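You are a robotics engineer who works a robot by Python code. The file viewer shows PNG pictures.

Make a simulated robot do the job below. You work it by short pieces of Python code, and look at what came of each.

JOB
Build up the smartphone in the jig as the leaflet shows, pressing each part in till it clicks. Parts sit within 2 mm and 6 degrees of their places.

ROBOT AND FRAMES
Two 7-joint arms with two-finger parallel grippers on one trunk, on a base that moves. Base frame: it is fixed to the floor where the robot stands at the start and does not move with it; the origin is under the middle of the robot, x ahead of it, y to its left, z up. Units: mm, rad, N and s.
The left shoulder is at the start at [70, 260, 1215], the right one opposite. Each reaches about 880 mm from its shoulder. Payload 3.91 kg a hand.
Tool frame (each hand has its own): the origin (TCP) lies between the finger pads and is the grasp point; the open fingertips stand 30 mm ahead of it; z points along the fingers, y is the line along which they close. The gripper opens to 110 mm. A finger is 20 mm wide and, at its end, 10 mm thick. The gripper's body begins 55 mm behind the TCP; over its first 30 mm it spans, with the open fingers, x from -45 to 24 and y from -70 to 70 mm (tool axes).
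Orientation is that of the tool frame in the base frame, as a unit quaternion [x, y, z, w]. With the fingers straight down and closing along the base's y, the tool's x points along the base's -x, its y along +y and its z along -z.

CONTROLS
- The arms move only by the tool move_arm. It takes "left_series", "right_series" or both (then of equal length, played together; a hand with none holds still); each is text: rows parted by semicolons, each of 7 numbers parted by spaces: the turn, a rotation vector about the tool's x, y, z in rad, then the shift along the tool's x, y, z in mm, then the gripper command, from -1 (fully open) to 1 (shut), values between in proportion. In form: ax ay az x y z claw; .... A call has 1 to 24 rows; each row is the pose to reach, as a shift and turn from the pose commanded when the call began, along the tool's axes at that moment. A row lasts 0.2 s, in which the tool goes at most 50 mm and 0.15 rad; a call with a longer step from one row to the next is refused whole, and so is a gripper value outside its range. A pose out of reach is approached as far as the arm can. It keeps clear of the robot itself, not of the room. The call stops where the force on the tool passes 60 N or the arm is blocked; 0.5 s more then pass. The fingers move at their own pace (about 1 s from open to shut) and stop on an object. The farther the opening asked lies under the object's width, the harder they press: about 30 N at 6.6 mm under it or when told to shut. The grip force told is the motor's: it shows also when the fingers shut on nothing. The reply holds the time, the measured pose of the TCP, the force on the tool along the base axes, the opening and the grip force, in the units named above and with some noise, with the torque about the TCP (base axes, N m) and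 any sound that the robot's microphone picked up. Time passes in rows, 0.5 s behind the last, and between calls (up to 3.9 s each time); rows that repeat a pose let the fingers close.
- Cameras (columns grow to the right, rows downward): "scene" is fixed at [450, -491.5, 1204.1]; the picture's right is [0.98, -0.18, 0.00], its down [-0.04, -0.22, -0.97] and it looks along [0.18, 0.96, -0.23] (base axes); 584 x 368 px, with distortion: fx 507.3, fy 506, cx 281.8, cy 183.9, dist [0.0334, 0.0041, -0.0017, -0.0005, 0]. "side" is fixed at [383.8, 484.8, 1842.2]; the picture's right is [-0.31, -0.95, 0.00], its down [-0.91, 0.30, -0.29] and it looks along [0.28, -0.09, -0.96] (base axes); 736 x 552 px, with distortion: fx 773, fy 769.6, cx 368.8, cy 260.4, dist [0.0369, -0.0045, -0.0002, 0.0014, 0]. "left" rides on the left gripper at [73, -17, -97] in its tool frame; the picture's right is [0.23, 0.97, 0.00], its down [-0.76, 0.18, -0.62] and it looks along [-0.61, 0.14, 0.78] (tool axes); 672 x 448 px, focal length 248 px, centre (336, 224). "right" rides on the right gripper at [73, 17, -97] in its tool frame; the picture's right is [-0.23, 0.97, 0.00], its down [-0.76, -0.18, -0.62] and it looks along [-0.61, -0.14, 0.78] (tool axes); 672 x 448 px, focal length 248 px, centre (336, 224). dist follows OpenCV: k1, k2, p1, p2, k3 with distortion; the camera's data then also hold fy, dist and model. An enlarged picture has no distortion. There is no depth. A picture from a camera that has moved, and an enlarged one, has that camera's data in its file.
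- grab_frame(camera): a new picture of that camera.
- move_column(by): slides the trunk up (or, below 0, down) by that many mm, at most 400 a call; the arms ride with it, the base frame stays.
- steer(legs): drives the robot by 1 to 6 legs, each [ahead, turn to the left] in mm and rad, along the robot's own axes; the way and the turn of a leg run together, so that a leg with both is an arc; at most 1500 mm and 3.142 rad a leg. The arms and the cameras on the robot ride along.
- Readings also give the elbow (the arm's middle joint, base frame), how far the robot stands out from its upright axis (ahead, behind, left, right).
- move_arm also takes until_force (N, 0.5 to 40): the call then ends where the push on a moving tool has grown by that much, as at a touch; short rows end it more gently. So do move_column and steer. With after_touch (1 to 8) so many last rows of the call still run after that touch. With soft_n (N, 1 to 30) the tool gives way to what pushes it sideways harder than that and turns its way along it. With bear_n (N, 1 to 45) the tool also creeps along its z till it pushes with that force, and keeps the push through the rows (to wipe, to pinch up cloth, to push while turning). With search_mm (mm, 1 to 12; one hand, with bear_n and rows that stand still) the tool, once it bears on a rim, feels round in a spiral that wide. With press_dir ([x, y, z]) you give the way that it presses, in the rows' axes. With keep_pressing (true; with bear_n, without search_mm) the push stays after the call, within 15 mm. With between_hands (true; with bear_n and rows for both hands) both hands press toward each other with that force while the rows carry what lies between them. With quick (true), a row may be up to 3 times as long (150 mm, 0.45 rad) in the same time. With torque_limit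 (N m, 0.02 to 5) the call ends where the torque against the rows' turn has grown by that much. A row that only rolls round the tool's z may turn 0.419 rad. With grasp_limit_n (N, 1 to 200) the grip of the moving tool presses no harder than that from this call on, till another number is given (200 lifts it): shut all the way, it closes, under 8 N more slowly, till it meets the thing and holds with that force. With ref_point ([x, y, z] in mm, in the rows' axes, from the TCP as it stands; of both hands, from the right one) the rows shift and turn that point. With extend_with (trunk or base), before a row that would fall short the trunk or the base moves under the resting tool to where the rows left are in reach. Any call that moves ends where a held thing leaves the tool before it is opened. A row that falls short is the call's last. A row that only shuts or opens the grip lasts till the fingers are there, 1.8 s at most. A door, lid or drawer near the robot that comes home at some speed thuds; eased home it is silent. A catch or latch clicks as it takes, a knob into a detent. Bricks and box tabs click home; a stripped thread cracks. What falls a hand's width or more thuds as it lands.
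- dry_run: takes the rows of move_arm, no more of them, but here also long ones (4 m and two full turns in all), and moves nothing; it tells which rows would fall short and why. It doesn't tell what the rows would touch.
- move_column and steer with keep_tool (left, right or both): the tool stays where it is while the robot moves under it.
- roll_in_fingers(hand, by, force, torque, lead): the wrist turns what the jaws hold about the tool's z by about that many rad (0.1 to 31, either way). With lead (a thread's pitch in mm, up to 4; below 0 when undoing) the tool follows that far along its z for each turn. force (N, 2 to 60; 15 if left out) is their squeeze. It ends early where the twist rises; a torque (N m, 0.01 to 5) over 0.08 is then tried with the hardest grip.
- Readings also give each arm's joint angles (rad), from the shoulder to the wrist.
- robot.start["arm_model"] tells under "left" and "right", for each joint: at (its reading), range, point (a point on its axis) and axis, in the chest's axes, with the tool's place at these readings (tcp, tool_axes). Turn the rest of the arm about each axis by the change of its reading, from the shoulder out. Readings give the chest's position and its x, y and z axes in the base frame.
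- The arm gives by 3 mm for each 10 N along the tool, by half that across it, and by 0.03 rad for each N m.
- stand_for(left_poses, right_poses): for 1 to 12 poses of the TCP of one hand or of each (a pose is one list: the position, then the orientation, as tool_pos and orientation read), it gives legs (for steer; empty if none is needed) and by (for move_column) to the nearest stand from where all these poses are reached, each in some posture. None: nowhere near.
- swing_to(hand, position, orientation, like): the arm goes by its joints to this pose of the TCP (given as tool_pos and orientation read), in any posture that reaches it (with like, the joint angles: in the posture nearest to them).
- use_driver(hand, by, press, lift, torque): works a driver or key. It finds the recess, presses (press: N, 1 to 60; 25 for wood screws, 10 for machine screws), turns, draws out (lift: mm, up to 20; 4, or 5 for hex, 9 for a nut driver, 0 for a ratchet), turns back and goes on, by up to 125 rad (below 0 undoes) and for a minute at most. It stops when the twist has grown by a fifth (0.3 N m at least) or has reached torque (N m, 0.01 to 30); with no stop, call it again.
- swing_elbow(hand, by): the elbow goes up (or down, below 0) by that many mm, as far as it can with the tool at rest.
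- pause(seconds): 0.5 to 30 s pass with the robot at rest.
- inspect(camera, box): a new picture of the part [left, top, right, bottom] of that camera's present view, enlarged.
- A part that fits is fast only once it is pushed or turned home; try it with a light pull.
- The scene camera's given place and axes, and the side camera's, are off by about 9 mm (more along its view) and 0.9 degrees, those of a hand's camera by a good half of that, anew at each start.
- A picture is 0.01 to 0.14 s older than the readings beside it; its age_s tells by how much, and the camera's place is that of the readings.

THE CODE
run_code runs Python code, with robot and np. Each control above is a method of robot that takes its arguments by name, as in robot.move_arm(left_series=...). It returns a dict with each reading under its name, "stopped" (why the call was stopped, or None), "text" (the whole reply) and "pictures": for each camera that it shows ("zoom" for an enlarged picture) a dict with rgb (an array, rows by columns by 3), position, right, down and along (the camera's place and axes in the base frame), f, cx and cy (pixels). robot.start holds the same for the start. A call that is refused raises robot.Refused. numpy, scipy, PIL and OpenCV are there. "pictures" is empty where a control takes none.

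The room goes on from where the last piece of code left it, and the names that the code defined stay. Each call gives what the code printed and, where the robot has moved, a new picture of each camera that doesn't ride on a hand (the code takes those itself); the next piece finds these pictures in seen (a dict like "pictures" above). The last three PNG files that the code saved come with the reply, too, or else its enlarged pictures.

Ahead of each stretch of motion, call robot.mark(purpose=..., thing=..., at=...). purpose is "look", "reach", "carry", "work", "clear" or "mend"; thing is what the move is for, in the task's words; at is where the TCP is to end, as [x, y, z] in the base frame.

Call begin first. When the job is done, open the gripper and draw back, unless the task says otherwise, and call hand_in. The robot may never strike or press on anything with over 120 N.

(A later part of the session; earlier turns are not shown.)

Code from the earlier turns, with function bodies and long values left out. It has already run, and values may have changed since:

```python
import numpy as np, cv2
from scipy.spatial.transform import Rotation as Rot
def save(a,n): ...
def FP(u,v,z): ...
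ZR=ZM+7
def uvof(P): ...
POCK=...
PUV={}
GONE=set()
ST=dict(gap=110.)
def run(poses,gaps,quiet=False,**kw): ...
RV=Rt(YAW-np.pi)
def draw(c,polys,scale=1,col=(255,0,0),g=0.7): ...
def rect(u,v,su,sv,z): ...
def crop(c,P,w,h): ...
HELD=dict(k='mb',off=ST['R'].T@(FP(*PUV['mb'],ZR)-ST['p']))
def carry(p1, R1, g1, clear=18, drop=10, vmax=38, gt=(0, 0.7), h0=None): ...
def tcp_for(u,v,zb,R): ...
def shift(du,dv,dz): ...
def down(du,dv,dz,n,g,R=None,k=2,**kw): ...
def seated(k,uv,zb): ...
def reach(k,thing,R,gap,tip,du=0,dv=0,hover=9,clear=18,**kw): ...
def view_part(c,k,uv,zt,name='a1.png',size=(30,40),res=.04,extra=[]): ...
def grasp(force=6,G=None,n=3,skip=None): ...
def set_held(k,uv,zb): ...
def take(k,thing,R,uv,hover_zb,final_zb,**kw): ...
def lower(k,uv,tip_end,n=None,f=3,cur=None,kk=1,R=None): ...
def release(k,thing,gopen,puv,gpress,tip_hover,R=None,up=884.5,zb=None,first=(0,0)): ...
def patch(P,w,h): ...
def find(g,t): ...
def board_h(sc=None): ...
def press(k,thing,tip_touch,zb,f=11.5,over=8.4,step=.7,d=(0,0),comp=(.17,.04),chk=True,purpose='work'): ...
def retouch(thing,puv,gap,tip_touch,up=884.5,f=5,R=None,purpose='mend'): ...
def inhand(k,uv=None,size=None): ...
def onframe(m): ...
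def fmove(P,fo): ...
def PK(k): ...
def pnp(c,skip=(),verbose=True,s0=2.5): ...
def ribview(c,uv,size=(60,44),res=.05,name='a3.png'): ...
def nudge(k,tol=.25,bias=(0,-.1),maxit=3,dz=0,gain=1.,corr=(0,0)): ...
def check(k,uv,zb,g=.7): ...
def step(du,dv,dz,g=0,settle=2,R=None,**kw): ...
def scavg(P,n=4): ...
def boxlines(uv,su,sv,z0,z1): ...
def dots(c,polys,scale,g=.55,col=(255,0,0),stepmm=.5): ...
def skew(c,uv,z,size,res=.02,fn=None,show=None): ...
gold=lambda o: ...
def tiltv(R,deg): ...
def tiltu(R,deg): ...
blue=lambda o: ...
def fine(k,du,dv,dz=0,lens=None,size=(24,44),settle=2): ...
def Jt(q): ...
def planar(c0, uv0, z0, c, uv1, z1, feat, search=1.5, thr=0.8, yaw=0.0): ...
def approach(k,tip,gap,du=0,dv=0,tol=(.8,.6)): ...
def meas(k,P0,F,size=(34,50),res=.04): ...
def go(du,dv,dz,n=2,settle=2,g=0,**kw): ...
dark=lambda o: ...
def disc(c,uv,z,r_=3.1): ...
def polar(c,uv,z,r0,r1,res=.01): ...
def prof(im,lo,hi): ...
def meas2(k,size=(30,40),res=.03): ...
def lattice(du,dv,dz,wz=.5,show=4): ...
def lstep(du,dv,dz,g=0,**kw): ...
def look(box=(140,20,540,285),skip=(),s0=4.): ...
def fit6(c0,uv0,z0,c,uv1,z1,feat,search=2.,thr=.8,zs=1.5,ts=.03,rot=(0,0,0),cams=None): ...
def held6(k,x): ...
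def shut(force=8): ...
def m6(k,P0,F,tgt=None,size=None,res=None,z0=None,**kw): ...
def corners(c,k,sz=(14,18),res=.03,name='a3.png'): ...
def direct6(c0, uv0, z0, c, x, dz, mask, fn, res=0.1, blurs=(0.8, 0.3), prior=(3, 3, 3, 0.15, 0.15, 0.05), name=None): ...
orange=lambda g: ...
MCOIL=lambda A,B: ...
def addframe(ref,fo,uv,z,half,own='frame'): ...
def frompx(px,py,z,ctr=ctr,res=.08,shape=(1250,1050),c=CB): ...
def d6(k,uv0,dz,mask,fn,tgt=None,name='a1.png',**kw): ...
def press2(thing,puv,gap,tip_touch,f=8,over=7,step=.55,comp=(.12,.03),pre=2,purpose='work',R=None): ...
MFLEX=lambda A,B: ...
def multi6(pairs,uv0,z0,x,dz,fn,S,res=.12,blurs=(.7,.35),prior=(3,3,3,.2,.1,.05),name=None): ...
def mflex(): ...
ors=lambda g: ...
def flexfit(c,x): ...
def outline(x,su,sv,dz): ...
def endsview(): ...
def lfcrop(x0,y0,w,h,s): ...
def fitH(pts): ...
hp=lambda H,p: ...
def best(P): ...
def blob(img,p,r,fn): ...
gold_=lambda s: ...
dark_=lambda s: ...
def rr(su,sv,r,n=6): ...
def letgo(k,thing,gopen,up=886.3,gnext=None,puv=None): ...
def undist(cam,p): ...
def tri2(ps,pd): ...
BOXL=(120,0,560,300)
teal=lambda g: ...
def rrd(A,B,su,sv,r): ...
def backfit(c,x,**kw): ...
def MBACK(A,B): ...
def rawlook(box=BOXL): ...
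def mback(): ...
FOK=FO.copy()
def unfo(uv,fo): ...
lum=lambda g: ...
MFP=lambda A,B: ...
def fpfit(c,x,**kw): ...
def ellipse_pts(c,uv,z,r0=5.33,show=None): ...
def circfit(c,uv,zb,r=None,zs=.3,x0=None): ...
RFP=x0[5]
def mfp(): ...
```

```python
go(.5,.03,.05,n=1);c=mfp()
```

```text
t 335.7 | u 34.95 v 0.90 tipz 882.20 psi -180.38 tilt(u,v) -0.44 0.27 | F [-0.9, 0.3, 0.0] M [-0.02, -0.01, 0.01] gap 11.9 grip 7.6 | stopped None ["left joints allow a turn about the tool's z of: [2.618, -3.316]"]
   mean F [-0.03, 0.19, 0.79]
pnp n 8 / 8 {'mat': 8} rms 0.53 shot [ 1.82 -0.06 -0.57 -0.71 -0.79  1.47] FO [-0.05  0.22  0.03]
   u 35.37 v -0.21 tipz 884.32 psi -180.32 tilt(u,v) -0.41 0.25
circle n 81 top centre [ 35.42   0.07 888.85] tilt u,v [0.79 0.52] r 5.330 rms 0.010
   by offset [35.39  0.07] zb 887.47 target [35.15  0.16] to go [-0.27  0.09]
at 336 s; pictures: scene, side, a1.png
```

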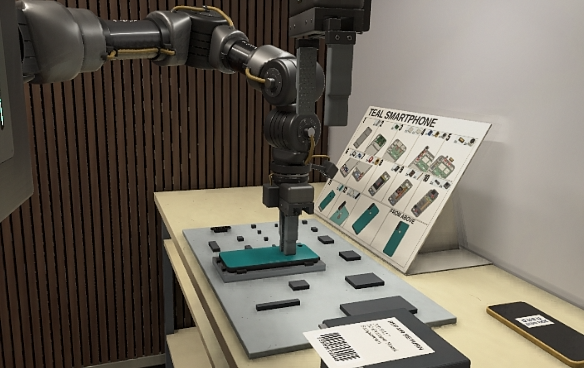

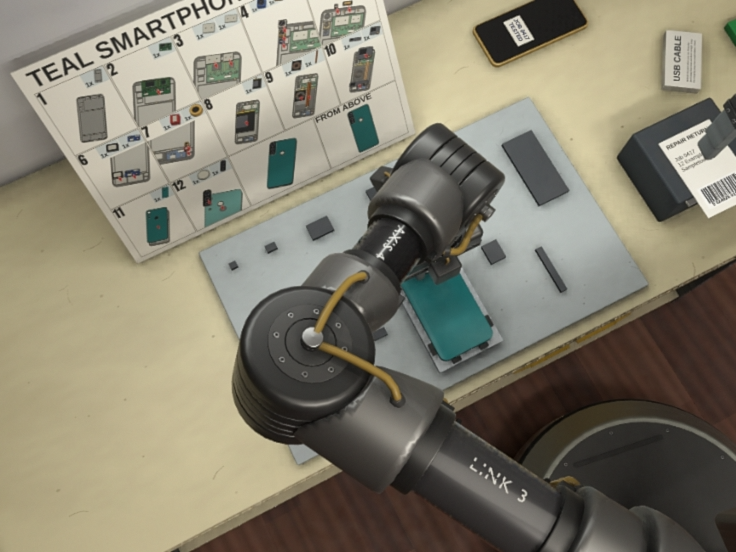

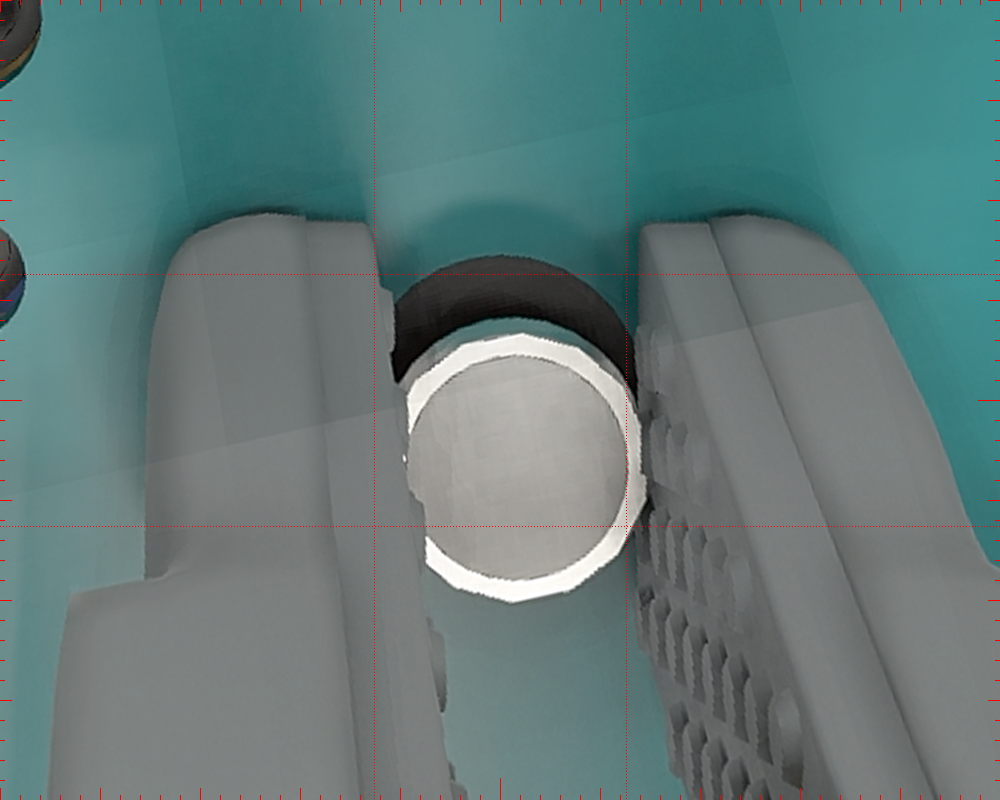

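```python
c=letgo('fp','fingerprint sensor (step 12)',18,up=889.3)
x=circfit(c,PK('fp'),884.2,r=RFP,zs=1.5);print(PK('fp'))
save(view_part(c,'fp',PK('fp'),885.6,None,(30,40),.04),'a1.png')
P=FP(*PK('fp'),884);save(draw(crop(scavg(P),P,200,120),[],5),'a2.png')
```

```text
t 336.9 | u 34.47 v 1.08 tipz 888.10 psi -179.92 tilt(u,v) 0.12 0.11 | F [-0.7, -1.3, 0.8] M [0.04, -0.02, 0.06] gap 18.0 grip 0.1 | stopped None ["left joints allow a turn about the tool's z of: [2.618, -3.316]"]
pnp n 8 / 8 {'mat': 7, 'back_in': 1} rms 0.49 shot [-1.13  0.89 -0.5   0.35  0.67  1.91] FO [-0.05  0.22  0.03]
   u 34.58 v 0.78 tipz 888.92 psi -179.82 tilt(u,v) 0.13 0.04
circle n 90 top centre [ 35.32   0.21 886.08] tilt u,v [0.05 0.29] r 5.330 rms 0.009
[35.15  0.16]
at 337 s; pictures: scene, side, a1.png, a2.png
```

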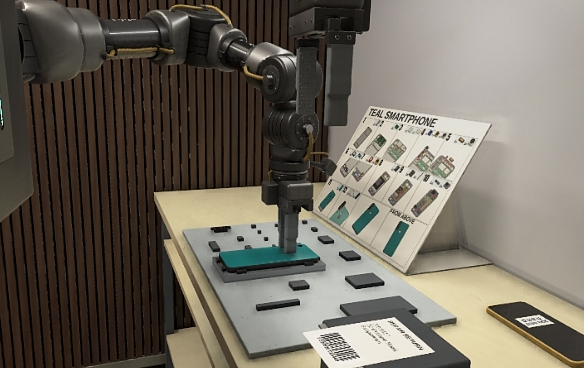

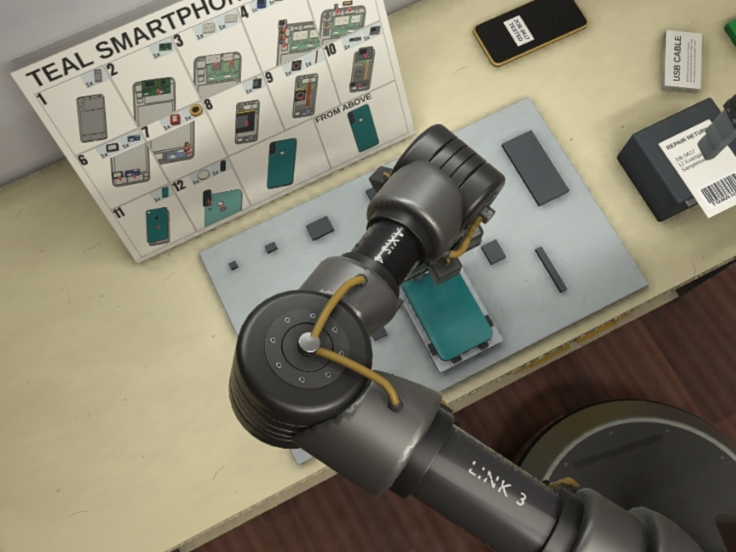

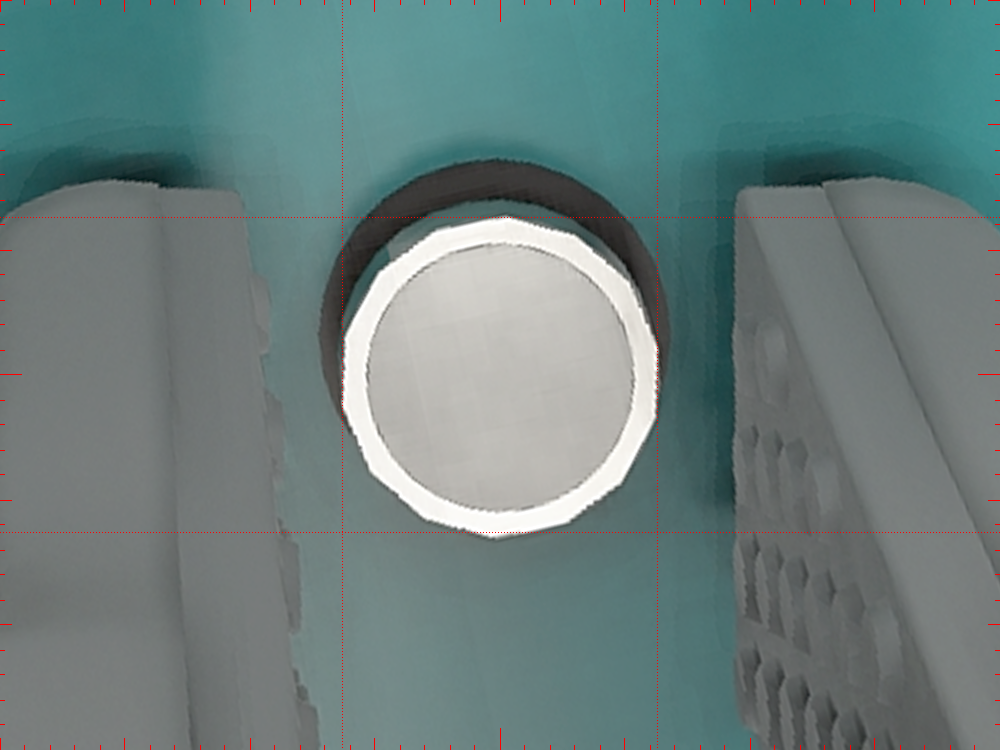

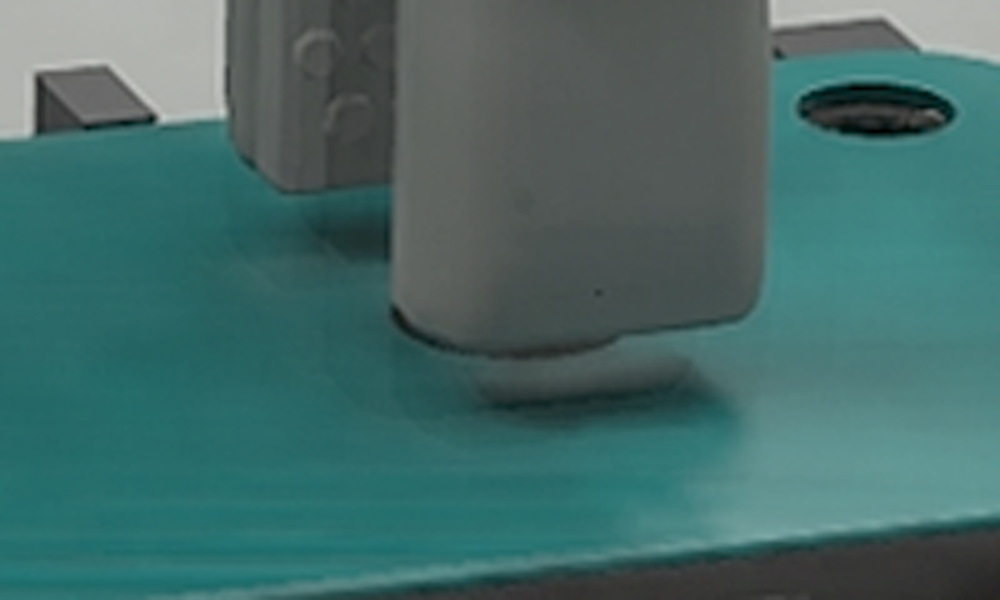

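```python
c=press2('fingerprint sensor (step 12)',(35.1,.3),0,886.95,f=7.5,over=7.5)
ims=[draw(crop(scavg(FP(u,-37,881),2),FP(u,-37,881),230,120),[],3) for u in(-65,65)]
save(np.hstack(ims),'a2.png')
```

```text
t 337.9 | u 34.09 v 0.63 tipz 887.70 psi -179.81 tilt(u,v) 0.11 -0.01 | F [-0.6, 0.3, 0.9] M [0.01, 0.05, -0.03] gap 0.0 grip 23.2 | stopped None ["left joints allow a turn about the tool's z of: [2.618, -3.316]"]
t 340.7 | u 36.16 v 0.91 tipz 884.90 psi -179.92 tilt(u,v) 0.11 -0.01 | F [0.1, 0.4, 1.3] M [-0.04, -0.02, 0.01] gap 0.0 grip 23.7 | stopped stopped in row 11 (left hand): the force on the tool changed by as much as was asked; the commanded pose now lies on the row's line, as far along as the tool got ["left joints allow a turn about the tool's z of: [2.618, -3.316]", 'heard: snap', "stopped in row 11 (left hand): the force on the tool changed by as much as was asked; the commanded pose now lies on the row's line, as far along as the tool got"]
HEARD ['heard: snap'] 15 rows
pnp n 8 / 8 {'mat': 8} rms 0.39 shot [ 1.5   0.45 -0.08 -0.75  0.68  1.34] FO [-0.05  0.22  0.03]
   u 36.11 v 0.21 tipz 885.74 psi -179.82 tilt(u,v) 0.07 0.03
at 341 s; pictures: scene, side, a2.png
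```

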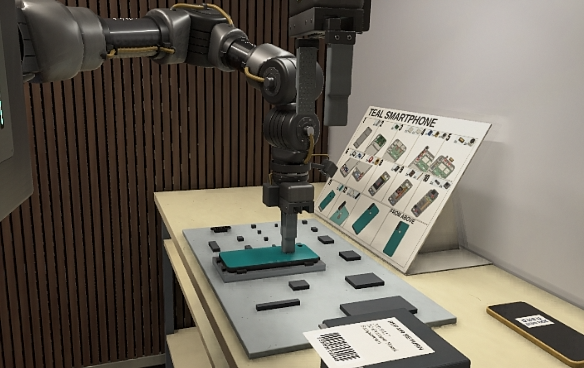

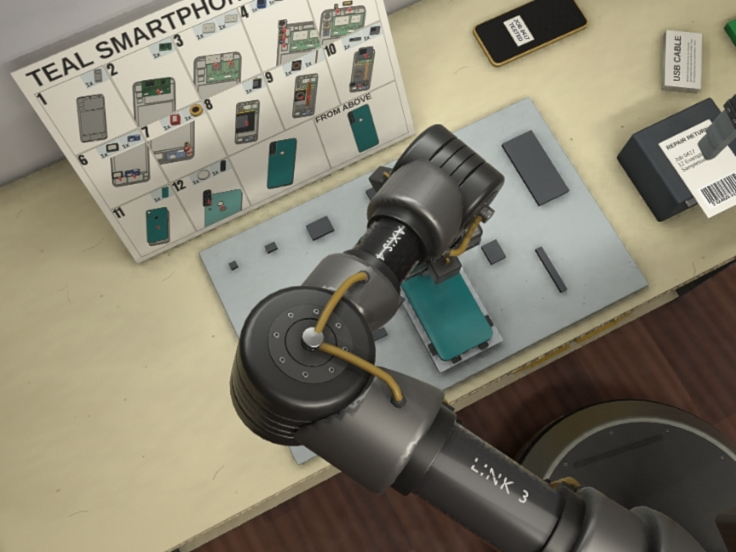

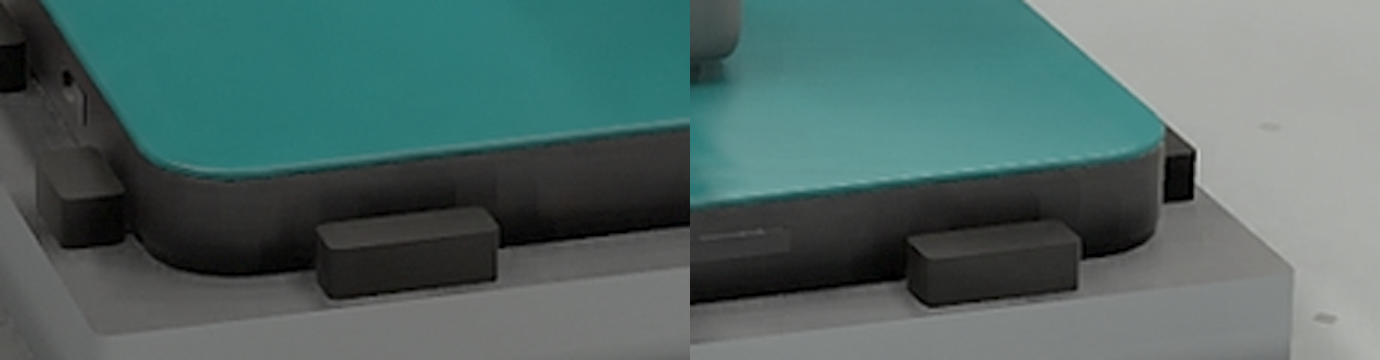

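```python
c=reach('lens','lens cover (step 12)',RV,26,867.5,hover=8,clear=16)
C0=c
save(view_part(c,'lens',PUV['lens'],ZR+1.6,None,(58,44),.05),'a1.png')
P=FP(*PUV['lens'],ZR);save(draw(crop(scavg(P),P,240,120),[rect(*PUV['lens'],43.6,16.8,ZR+1.6)],5),'a2.png')
```

```text
t 343.8 | u -35.83 v 214.08 tipz 872.20 psi -180.04 tilt(u,v) -0.11 0.01 | F [-0.1, 0.0, 0.5] M [0.02, 0.01, -0.01] gap 26.2 grip 0.0 | stopped None ["left joints allow a turn about the tool's z of: [2.094, -3.84]"]
pnp n 19 / 19 {'mat': 19} rms 0.66 shot [ 1.47 -0.74 -1.23  0.88 -1.37  1.53] FO [-0.05  0.22  0.03]
   u -35.67 v 212.21 tipz 873.79 psi -179.91 tilt(u,v) 0.02 0.05
   want u -35.65 v 213.99 tipz 867.50 psi -180.00 tilt(u,v) 0.00 0.00
at 344 s; pictures: scene, side, a1.png, a2.png
```

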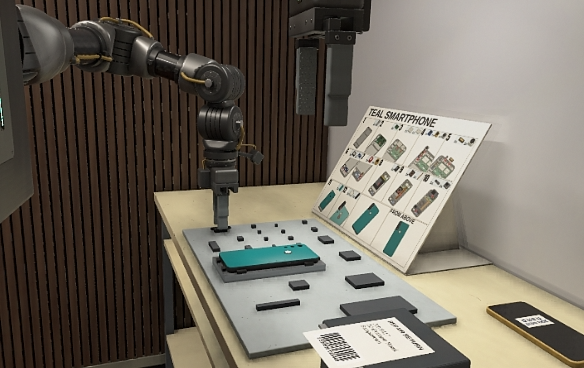

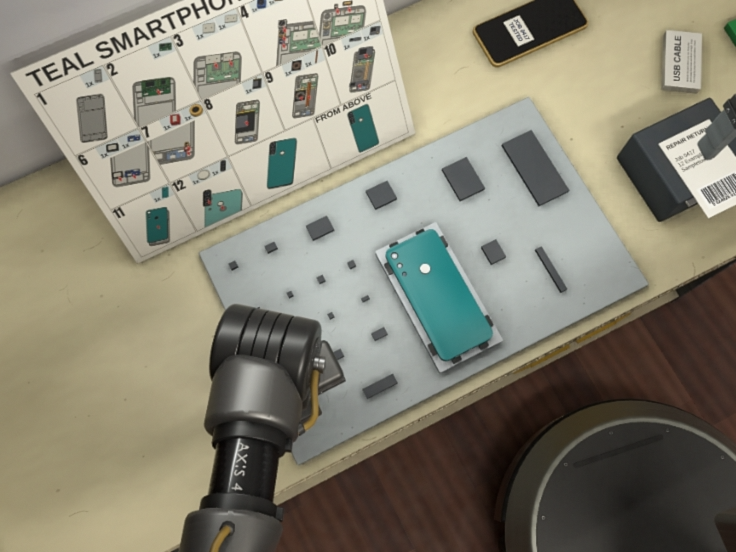

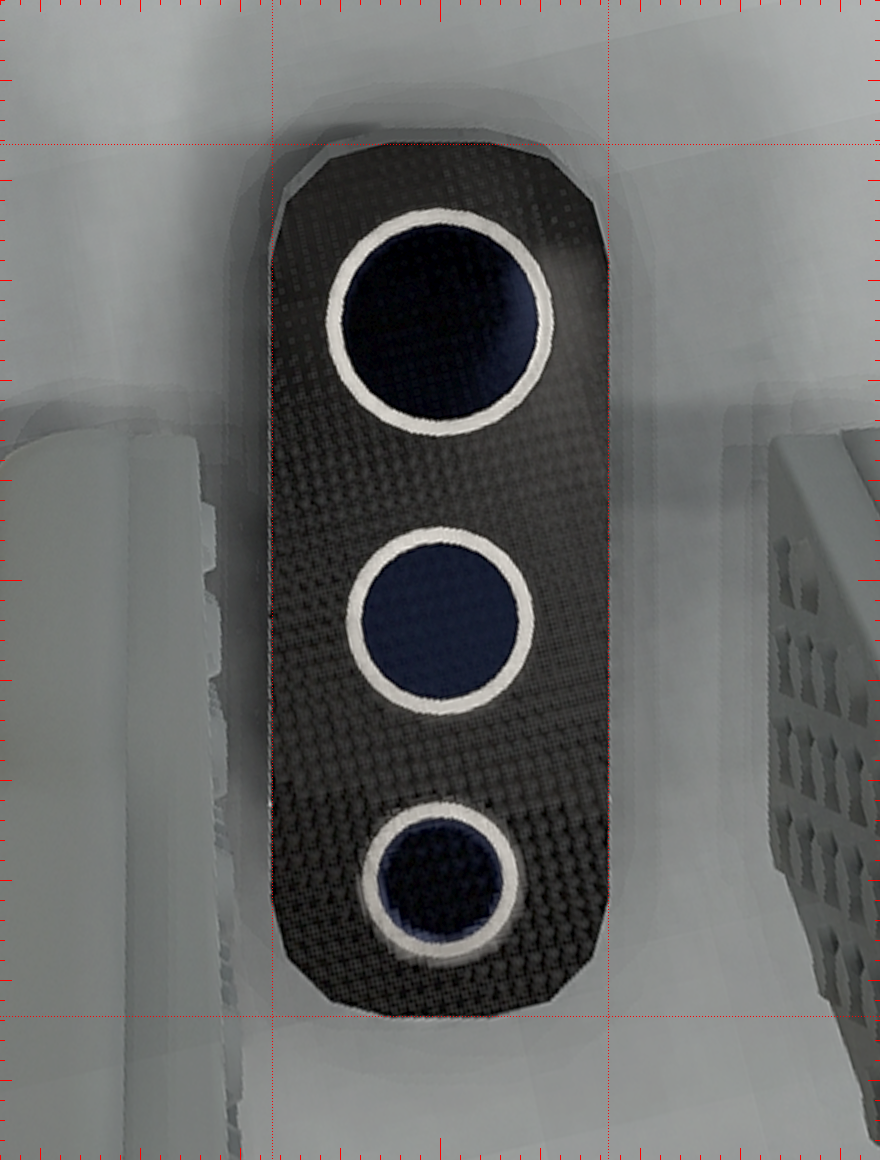

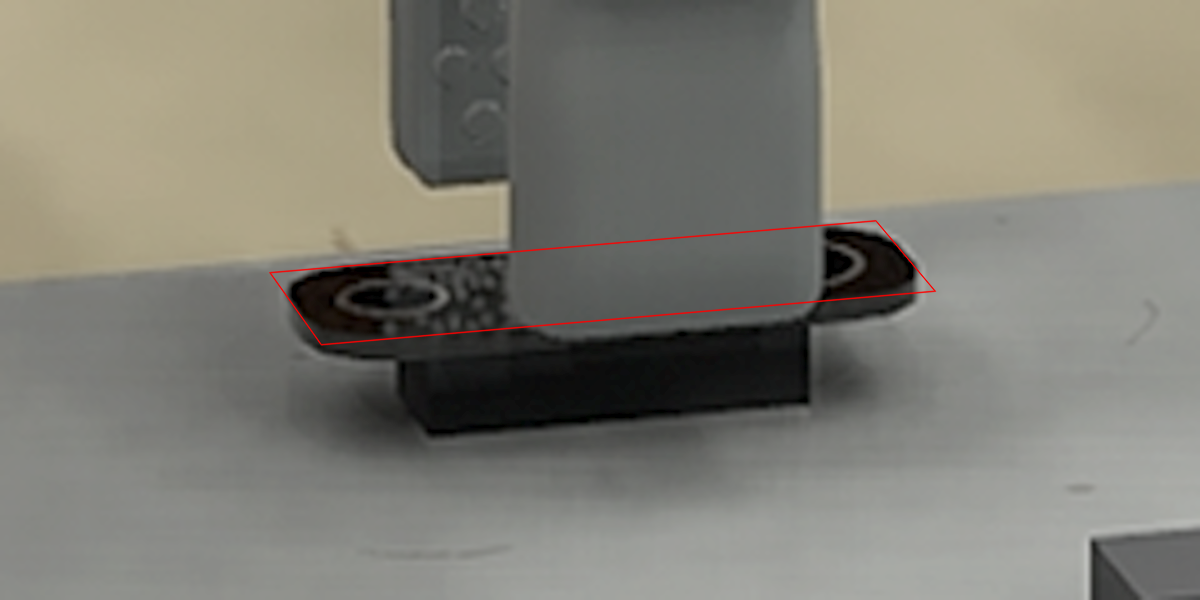

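```python
LENS0=(-35.70,213.97);POCK['lens']=tuple(unfo((56.17,27.16),FOK))
bright=lambda g:np.clip((g.mean(2)-75)/60,0,1)
def MLENS(A,B):
    m=np.zeros(A.shape,bool)
    for a,r in((12.93,5.3),(-2.03,4.3),(-14.98,3.5)): m|=np.abs(np.hypot(A-a,B)-r)<1.1
    return m&((B<3.5)|(A>5))&((B<1.5)|(A>-9))
def lensfit(c,x,**kw): return multi6([(C0,c,MLENS)],LENS0,ZR,x,1.6,bright,(48,20),res=.06,blurs=(.5,.15),prior=(3,3,3,.3,.1,.05),name='a1.png',**kw)
c=approach('lens',867.3,22,tol=(.4,.4))
x=lensfit(c,np.r_[FP(*LENS0,ZR),0,0,0]);print('off',ST['R'].T@(x[:3]-ST['p']))
```

```text
t 344.7 | u -36.54 v 215.31 tipz 866.30 psi -180.04 tilt(u,v) -0.11 0.01 | F [-1.1, -0.3, -0.3] M [0.01, 0.0, -0.01] gap 22.6 grip 0.0 | stopped None ["left joints allow a turn about the tool's z of: [2.094, -3.84]"]
pnp n 20 / 20 {'mat': 20} rms 0.69 shot [ 0.54 -0.1  -0.14  0.74 -0.49  0.65] FO [-0.05  0.22  0.03]
   u -35.93 v 213.18 tipz 868.32 psi -179.93 tilt(u,v) -0.01 0.12
   want [-35.65 213.99] 867.3
multi6 uv [-35.66 214.03] zb 867.61 rot u,v,z [ 0.18  0.06 -0.01] resid [np.float64(0.09)]
off [ 0.28 -0.79 30.71]
at 345 s; pictures: scene, side, a1.png
```

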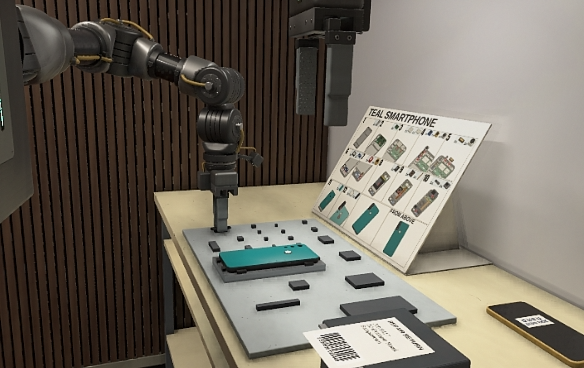

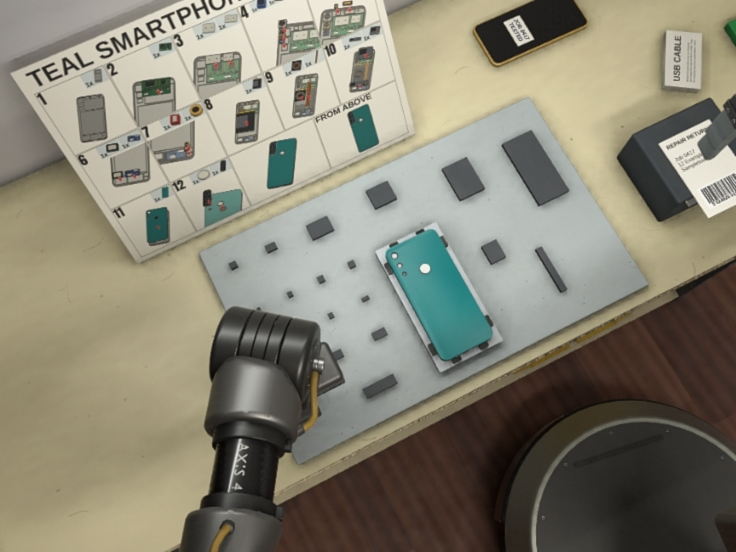

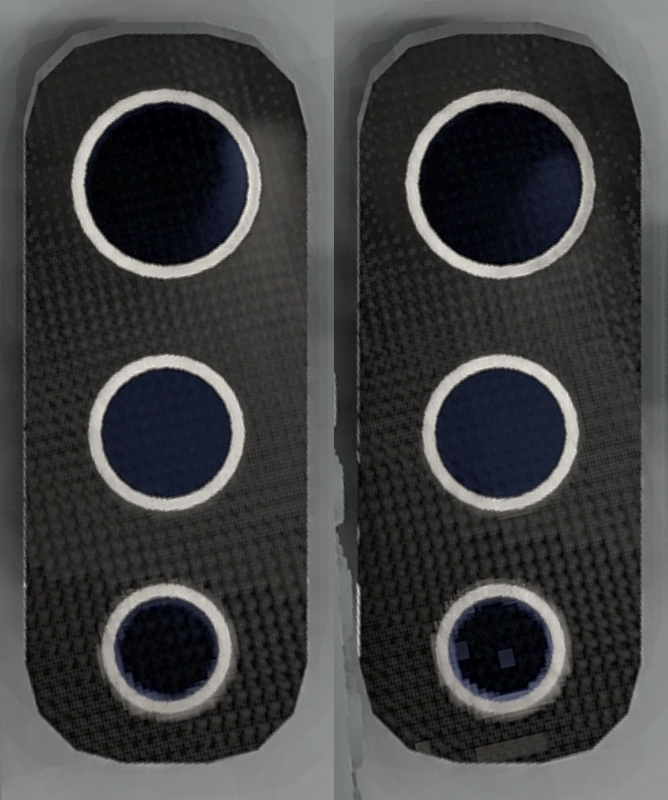

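```python
R=ST['R'];P=shift(.15,.65,-1.05)
r=run([(P,R),(P,R),(P,R)],[22,22,0],grasp_limit_n=5);GONE.add('lens')
c=look();x=lensfit(c,np.r_[FP(*LENS0,ZR),0,0,0]);held6('lens',x)
P=FP(*LENS0,ZR);save(draw(crop(scavg(P),P,240,120),[outline(x,43.6,16.8,1.6)],5),'a2.png')
```

```text
t 346.6 | u -35.91 v 216.12 tipz 866.60 psi -180.04 tilt(u,v) -0.11 0.01 | F [0.0, -0.2, 1.2] M [0.01, -0.03, -0.01] gap 16.3 grip 5.8 | stopped None ["left joints allow a turn about the tool's z of: [2.094, -3.84]"]
pnp n 20 / 20 {'mat': 20} rms 0.71 shot [ 1.2  -0.35 -0.42 -0.18 -1.89  1.68] FO [-0.05  0.22  0.03]
   u -35.85 v 213.65 tipz 867.37 psi -179.93 tilt(u,v) -0.00 0.04
multi6 uv [-36.4  213.72] zb 867.38 rot u,v,z [-0.88  0.26  0.1 ] resid [np.float64(0.42)]
held off [-0.55 -0.05 29.99]
at 347 s; pictures: scene, side, a1.png, a2.png
```

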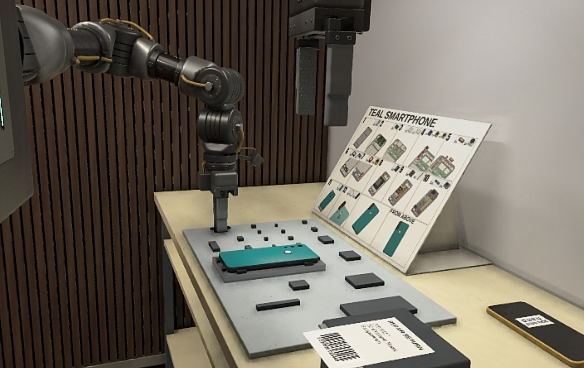

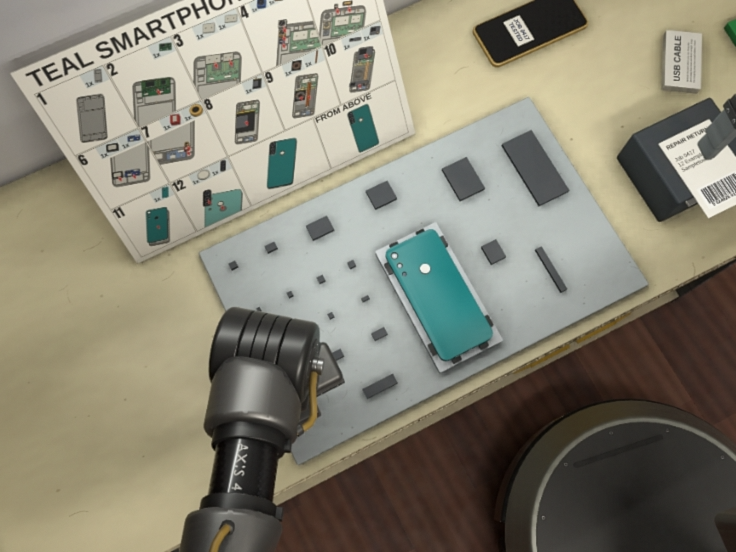

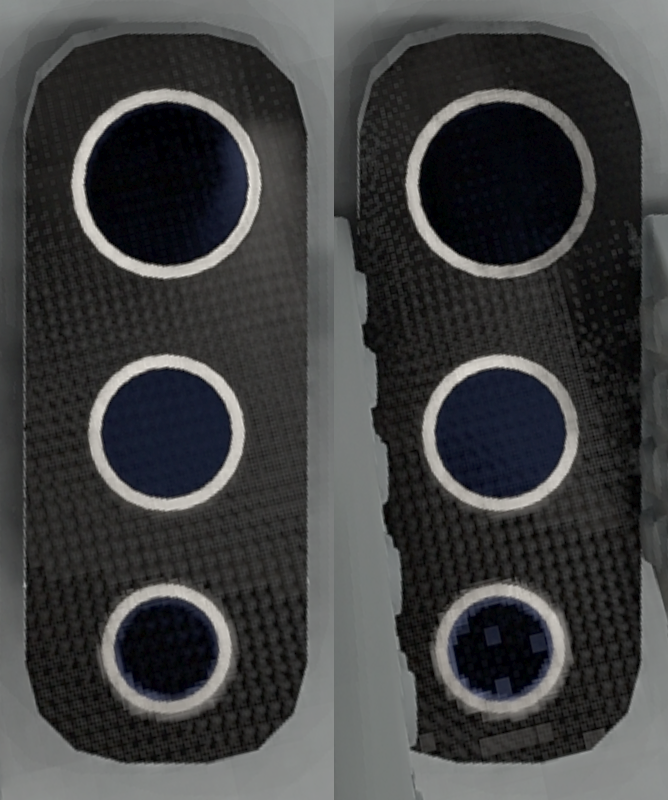

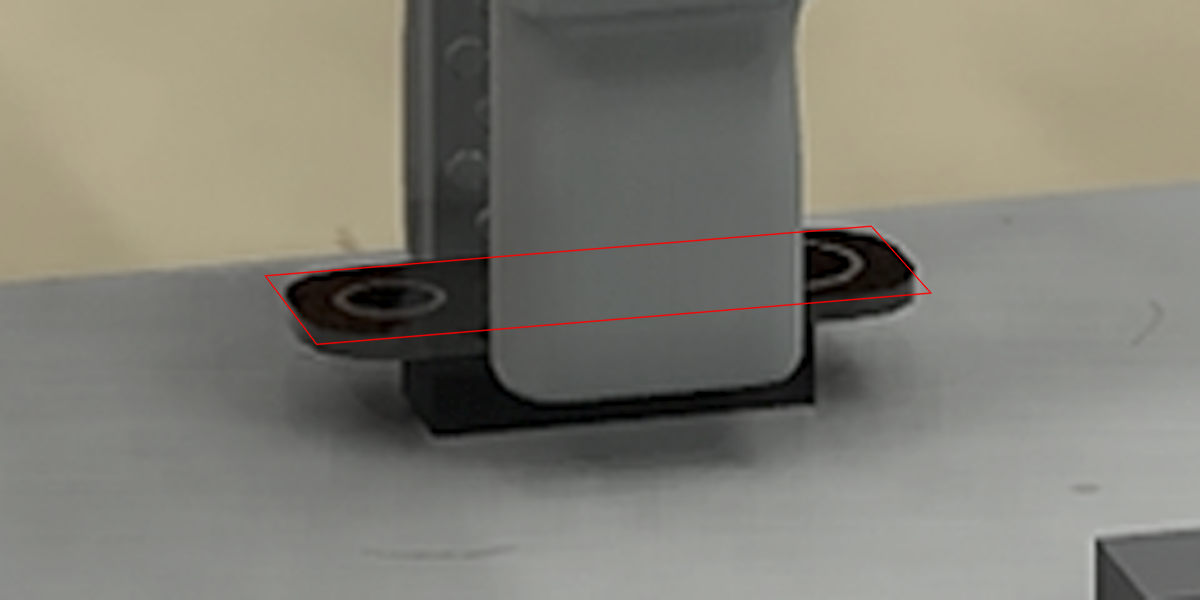

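```python
bright=lambda g:np.log(np.clip(g.mean(2),45,255))
x=lensfit(c,x);held6('lens',x)
G=tcp_for(*PK('lens'),886.8,RV)
robot.mark(purpose='carry',thing='lens cover (step 12)',at=[float(x) for x in tcp_for(*PK('lens'),884.8,RV)])
ps,gs=carry(G,RV,0,clear=20,drop=8,vmax=30);r=run(ps+[ps[-1]],gs+[0])
def mlens():
    c=look(BOXL);Pb=ST['p']+ST['R']@HELD['off'];x=lensfit(c,np.r_[Pb,Rot.from_matrix(ST['R']@HELD['Rp']).as_rotvec()]);ST['x']=x
    print('   by offset',uvof(Pb),'zb %.2f'%Pb[2],'target',PK('lens'),'to go',PK('lens')-uvof(x[:3]))
    o=view_part(c,'back',PK((45,0)),882.6,None,(84,96),.08);save(o,'a3.png');return c
c=mlens()
```

```text
multi6 uv [-36.23 213.75] zb 867.66 rot u,v,z [-0.89  0.03  0.11] resid [np.float64(0.26)]
held off [-0.38 -0.08 29.71]
t 350.5 | u 56.24 v 29.49 tipz 885.20 psi -180.04 tilt(u,v) -0.01 -0.11 | F [0.5, -1.6, 0.9] M [-0.01, -0.06, 0.01] gap 16.6 grip 6.2 | stopped None ["left joints allow a turn about the tool's z of: [2.618, -3.491]"]
pnp n 20 / 20 {'mat': 20} rms 0.49 shot [ 0.91 -1.14 -0.94  0.5   0.19  2.03] FO [-0.05  0.22  0.03]
   u 55.90 v 28.23 tipz 886.44 psi -179.91 tilt(u,v) 0.01 -0.04
multi6 uv [55.69 28.31] zb 887.00 rot u,v,z [-0.97 -0.23  0.09] resid [np.float64(0.26)]
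   by offset [55.52 28.28] zb 886.73 target [56.17 27.16] to go [ 0.48 -1.15]
at 351 s; pictures: scene, side, a1.png, a3.png
```

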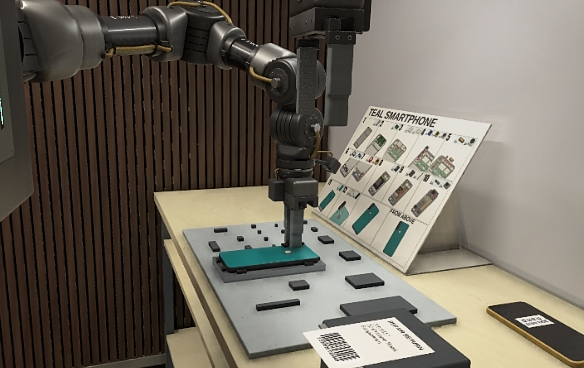

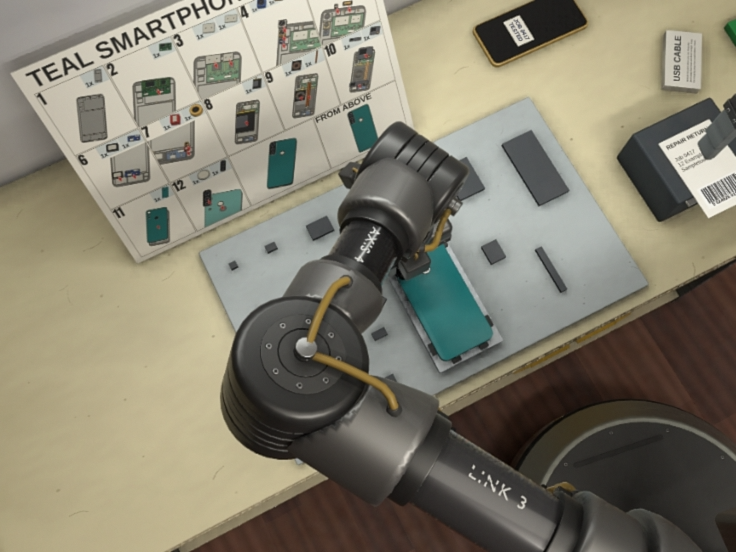

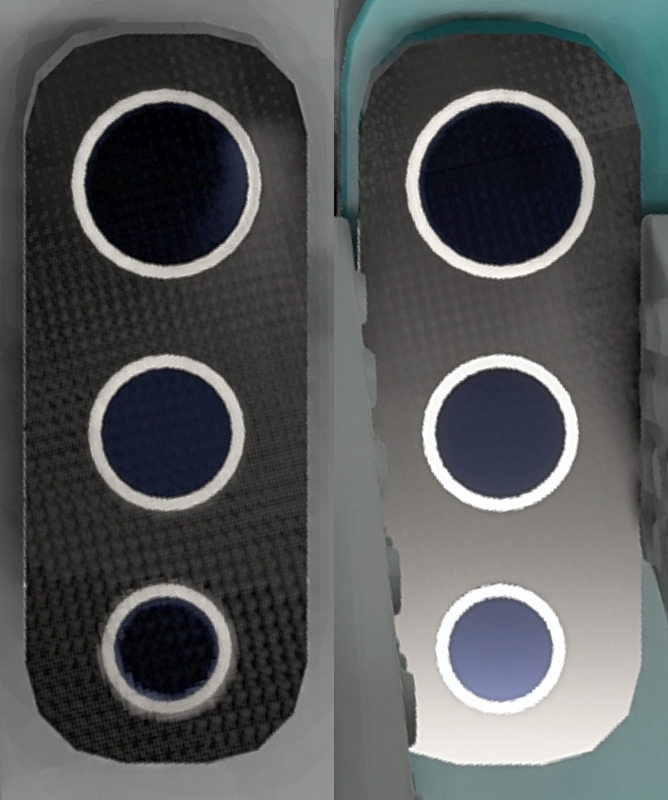

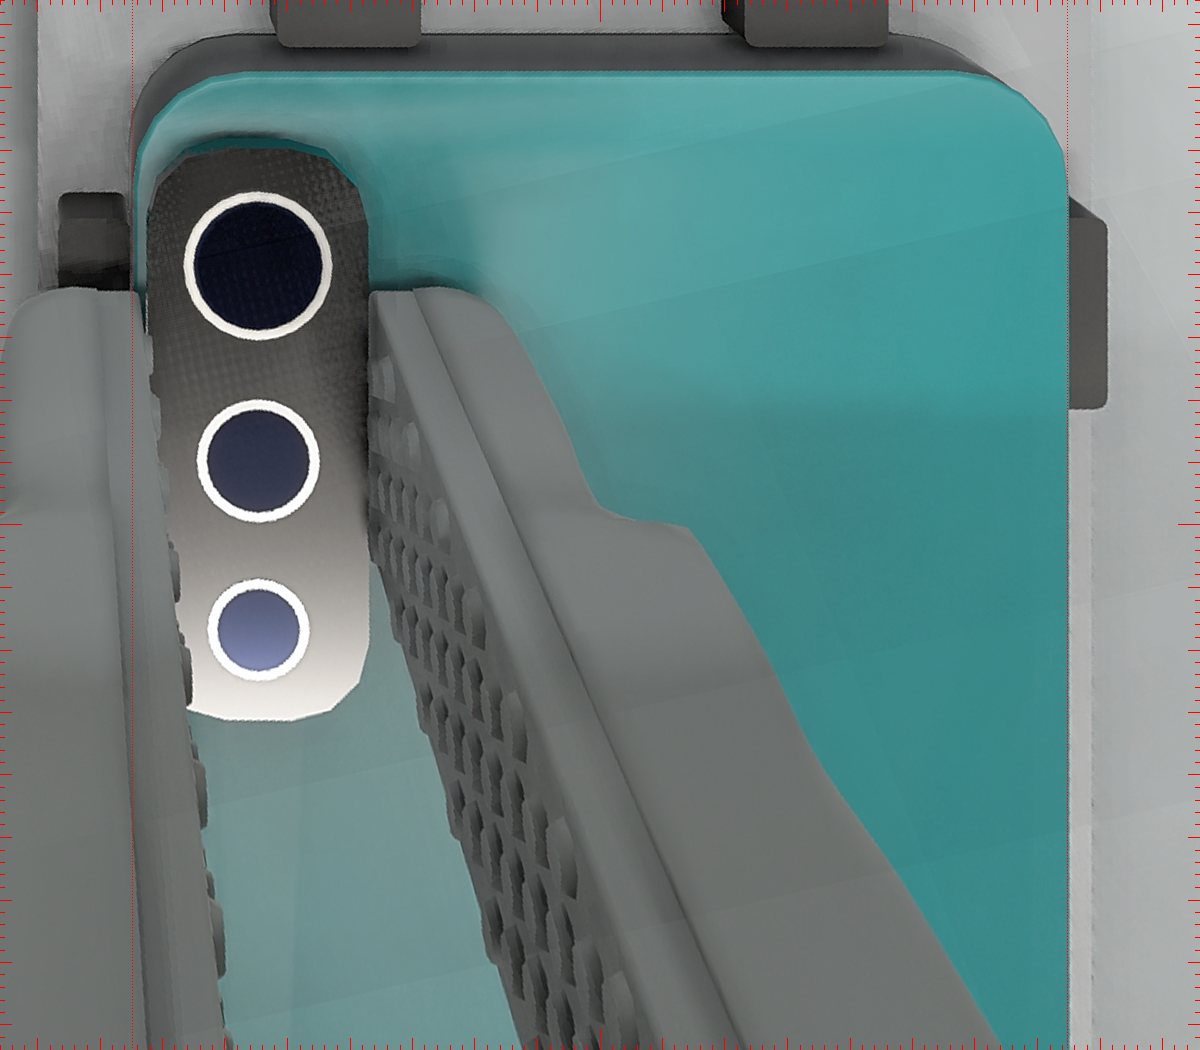

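```python
go(.4,-.8,-.9);c=mlens()
```

```text
t 351.5 | u 56.95 v 28.27 tipz 883.70 psi -180.04 tilt(u,v) -0.12 -0.11 | F [0.0, -0.9, 0.0] M [0.0, 0.01, -0.05] gap 16.6 grip 6.8 | stopped None ["left joints allow a turn about the tool's z of: [2.618, -3.491]"]
   mean F [0.14, -0.28, -0.2]
pnp n 19 / 19 {'mat': 19} rms 0.45 shot [ 0.36 -0.89 -0.83 -0.11 -0.09  1.37] FO [-0.05  0.22  0.03]
   u 57.13 v 27.71 tipz 885.03 psi -179.92 tilt(u,v) -0.05 0.01
multi6 uv [56.89 27.82] zb 885.59 rot u,v,z [-0.93 -0.19  0.09] resid [np.float64(0.25)]
   by offset [56.72 27.79] zb 885.31 target [56.17 27.16] to go [-0.72 -0.66]
at 352 s; pictures: scene, side, a1.png, a3.png
```

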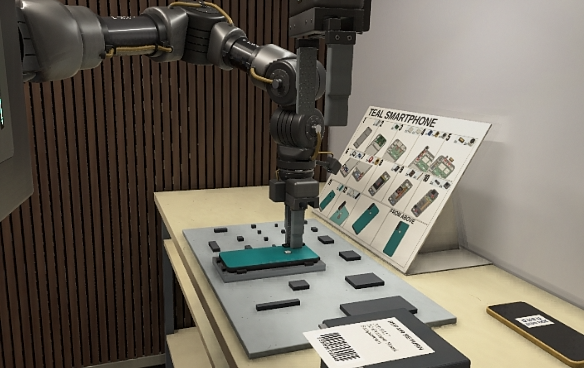

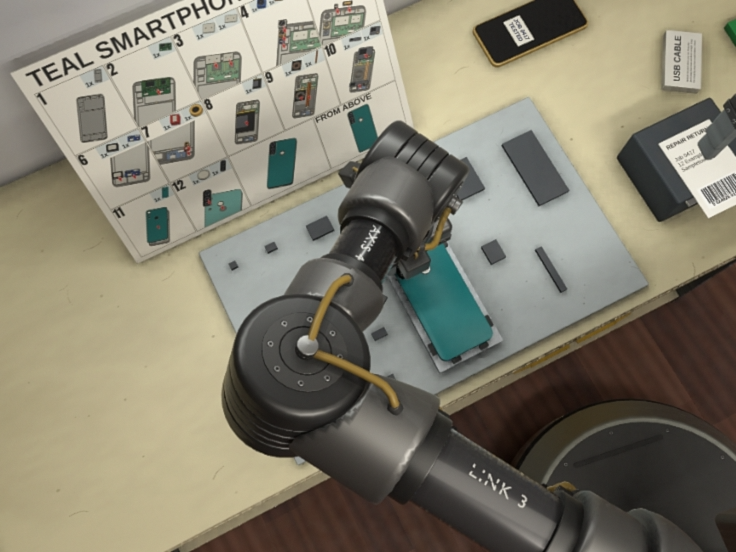

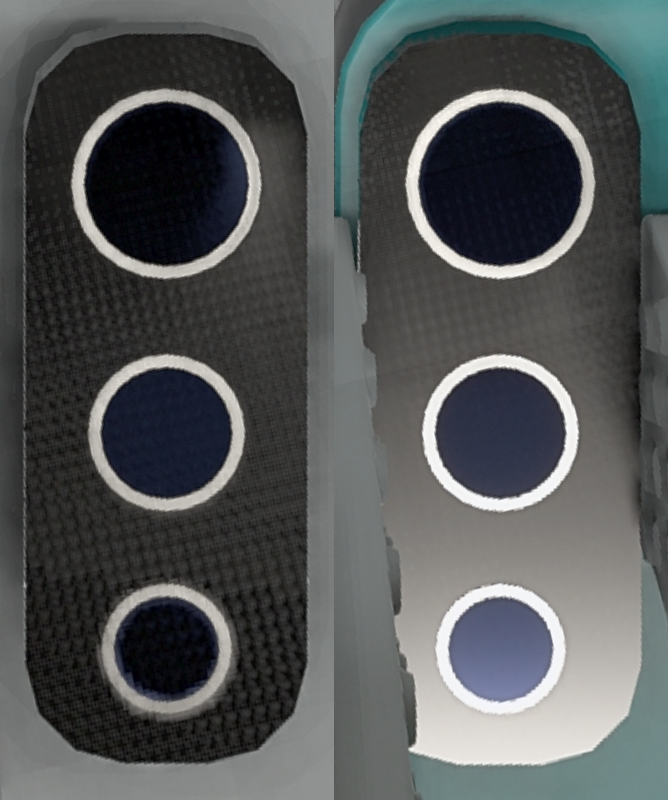

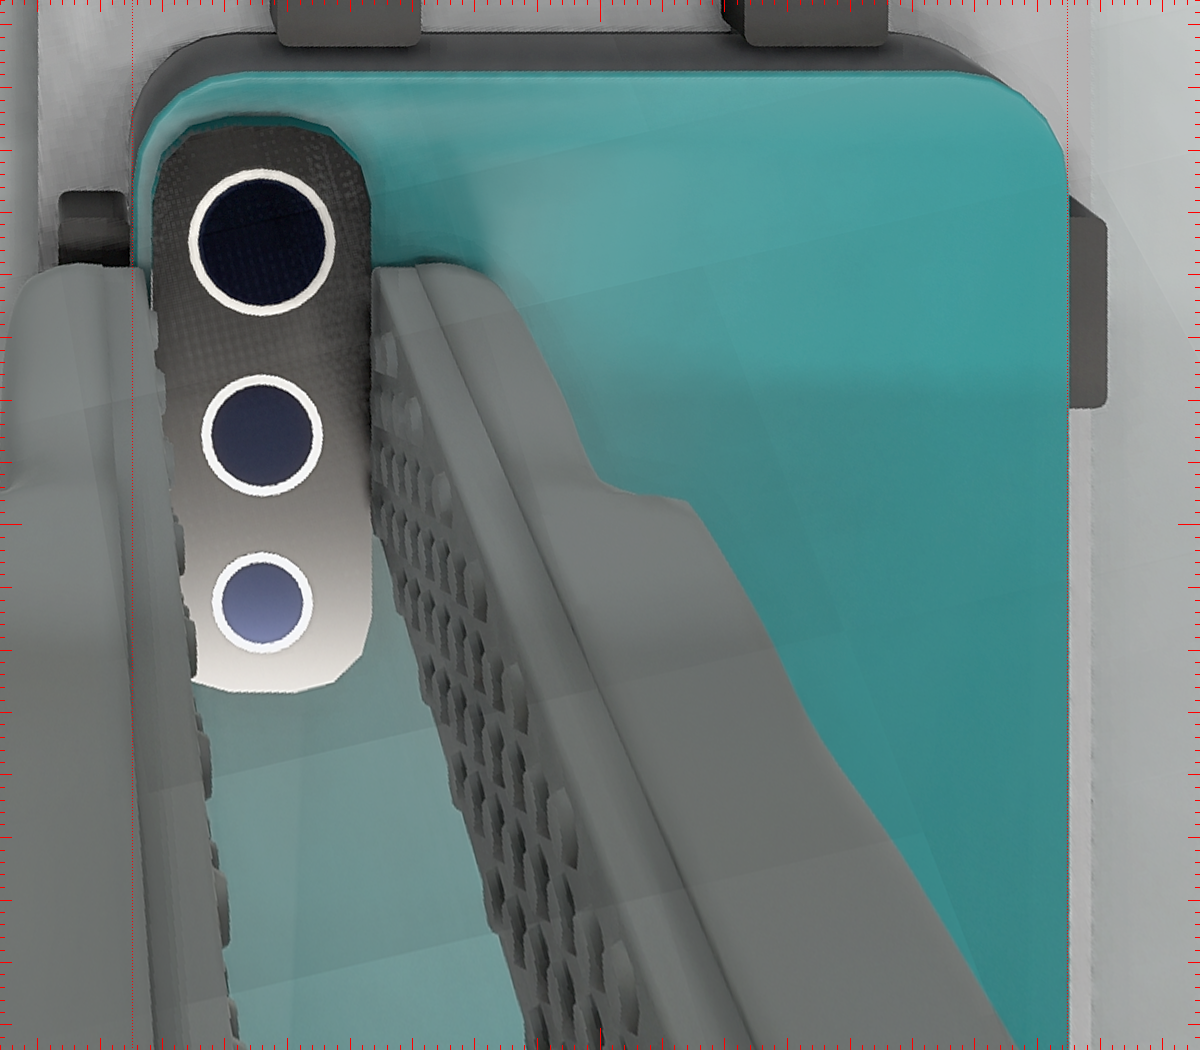

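```python
go(-.4,-.55,.1,n=1);c=mlens()
```

```text
t 352.2 | u 56.32 v 28.77 tipz 884.80 psi -180.04 tilt(u,v) -0.11 0.01 | F [0.3, 0.4, 0.7] M [0.0, 0.0, -0.01] gap 16.6 grip 5.9 | stopped None ["left joints allow a turn about the tool's z of: [2.618, -3.491]"]
   mean F [0.45, 0.15, -0.03]
pnp n 20 / 20 {'mat': 20} rms 0.54 shot [ 1.11 -1.23  0.43 -0.1  -0.76  1.14] FO [-0.05  0.22  0.03]
   u 56.18 v 27.27 tipz 884.78 psi -179.89 tilt(u,v) -0.04 0.02
multi6 uv [55.94 27.38] zb 885.33 rot u,v,z [-0.91 -0.2   0.11] resid [np.float64(0.25)]
   by offset [55.78 27.35] zb 885.07 target [56.17 27.16] to go [ 0.23 -0.22]
at 352 s; pictures: scene, side, a1.png, a3.png
```

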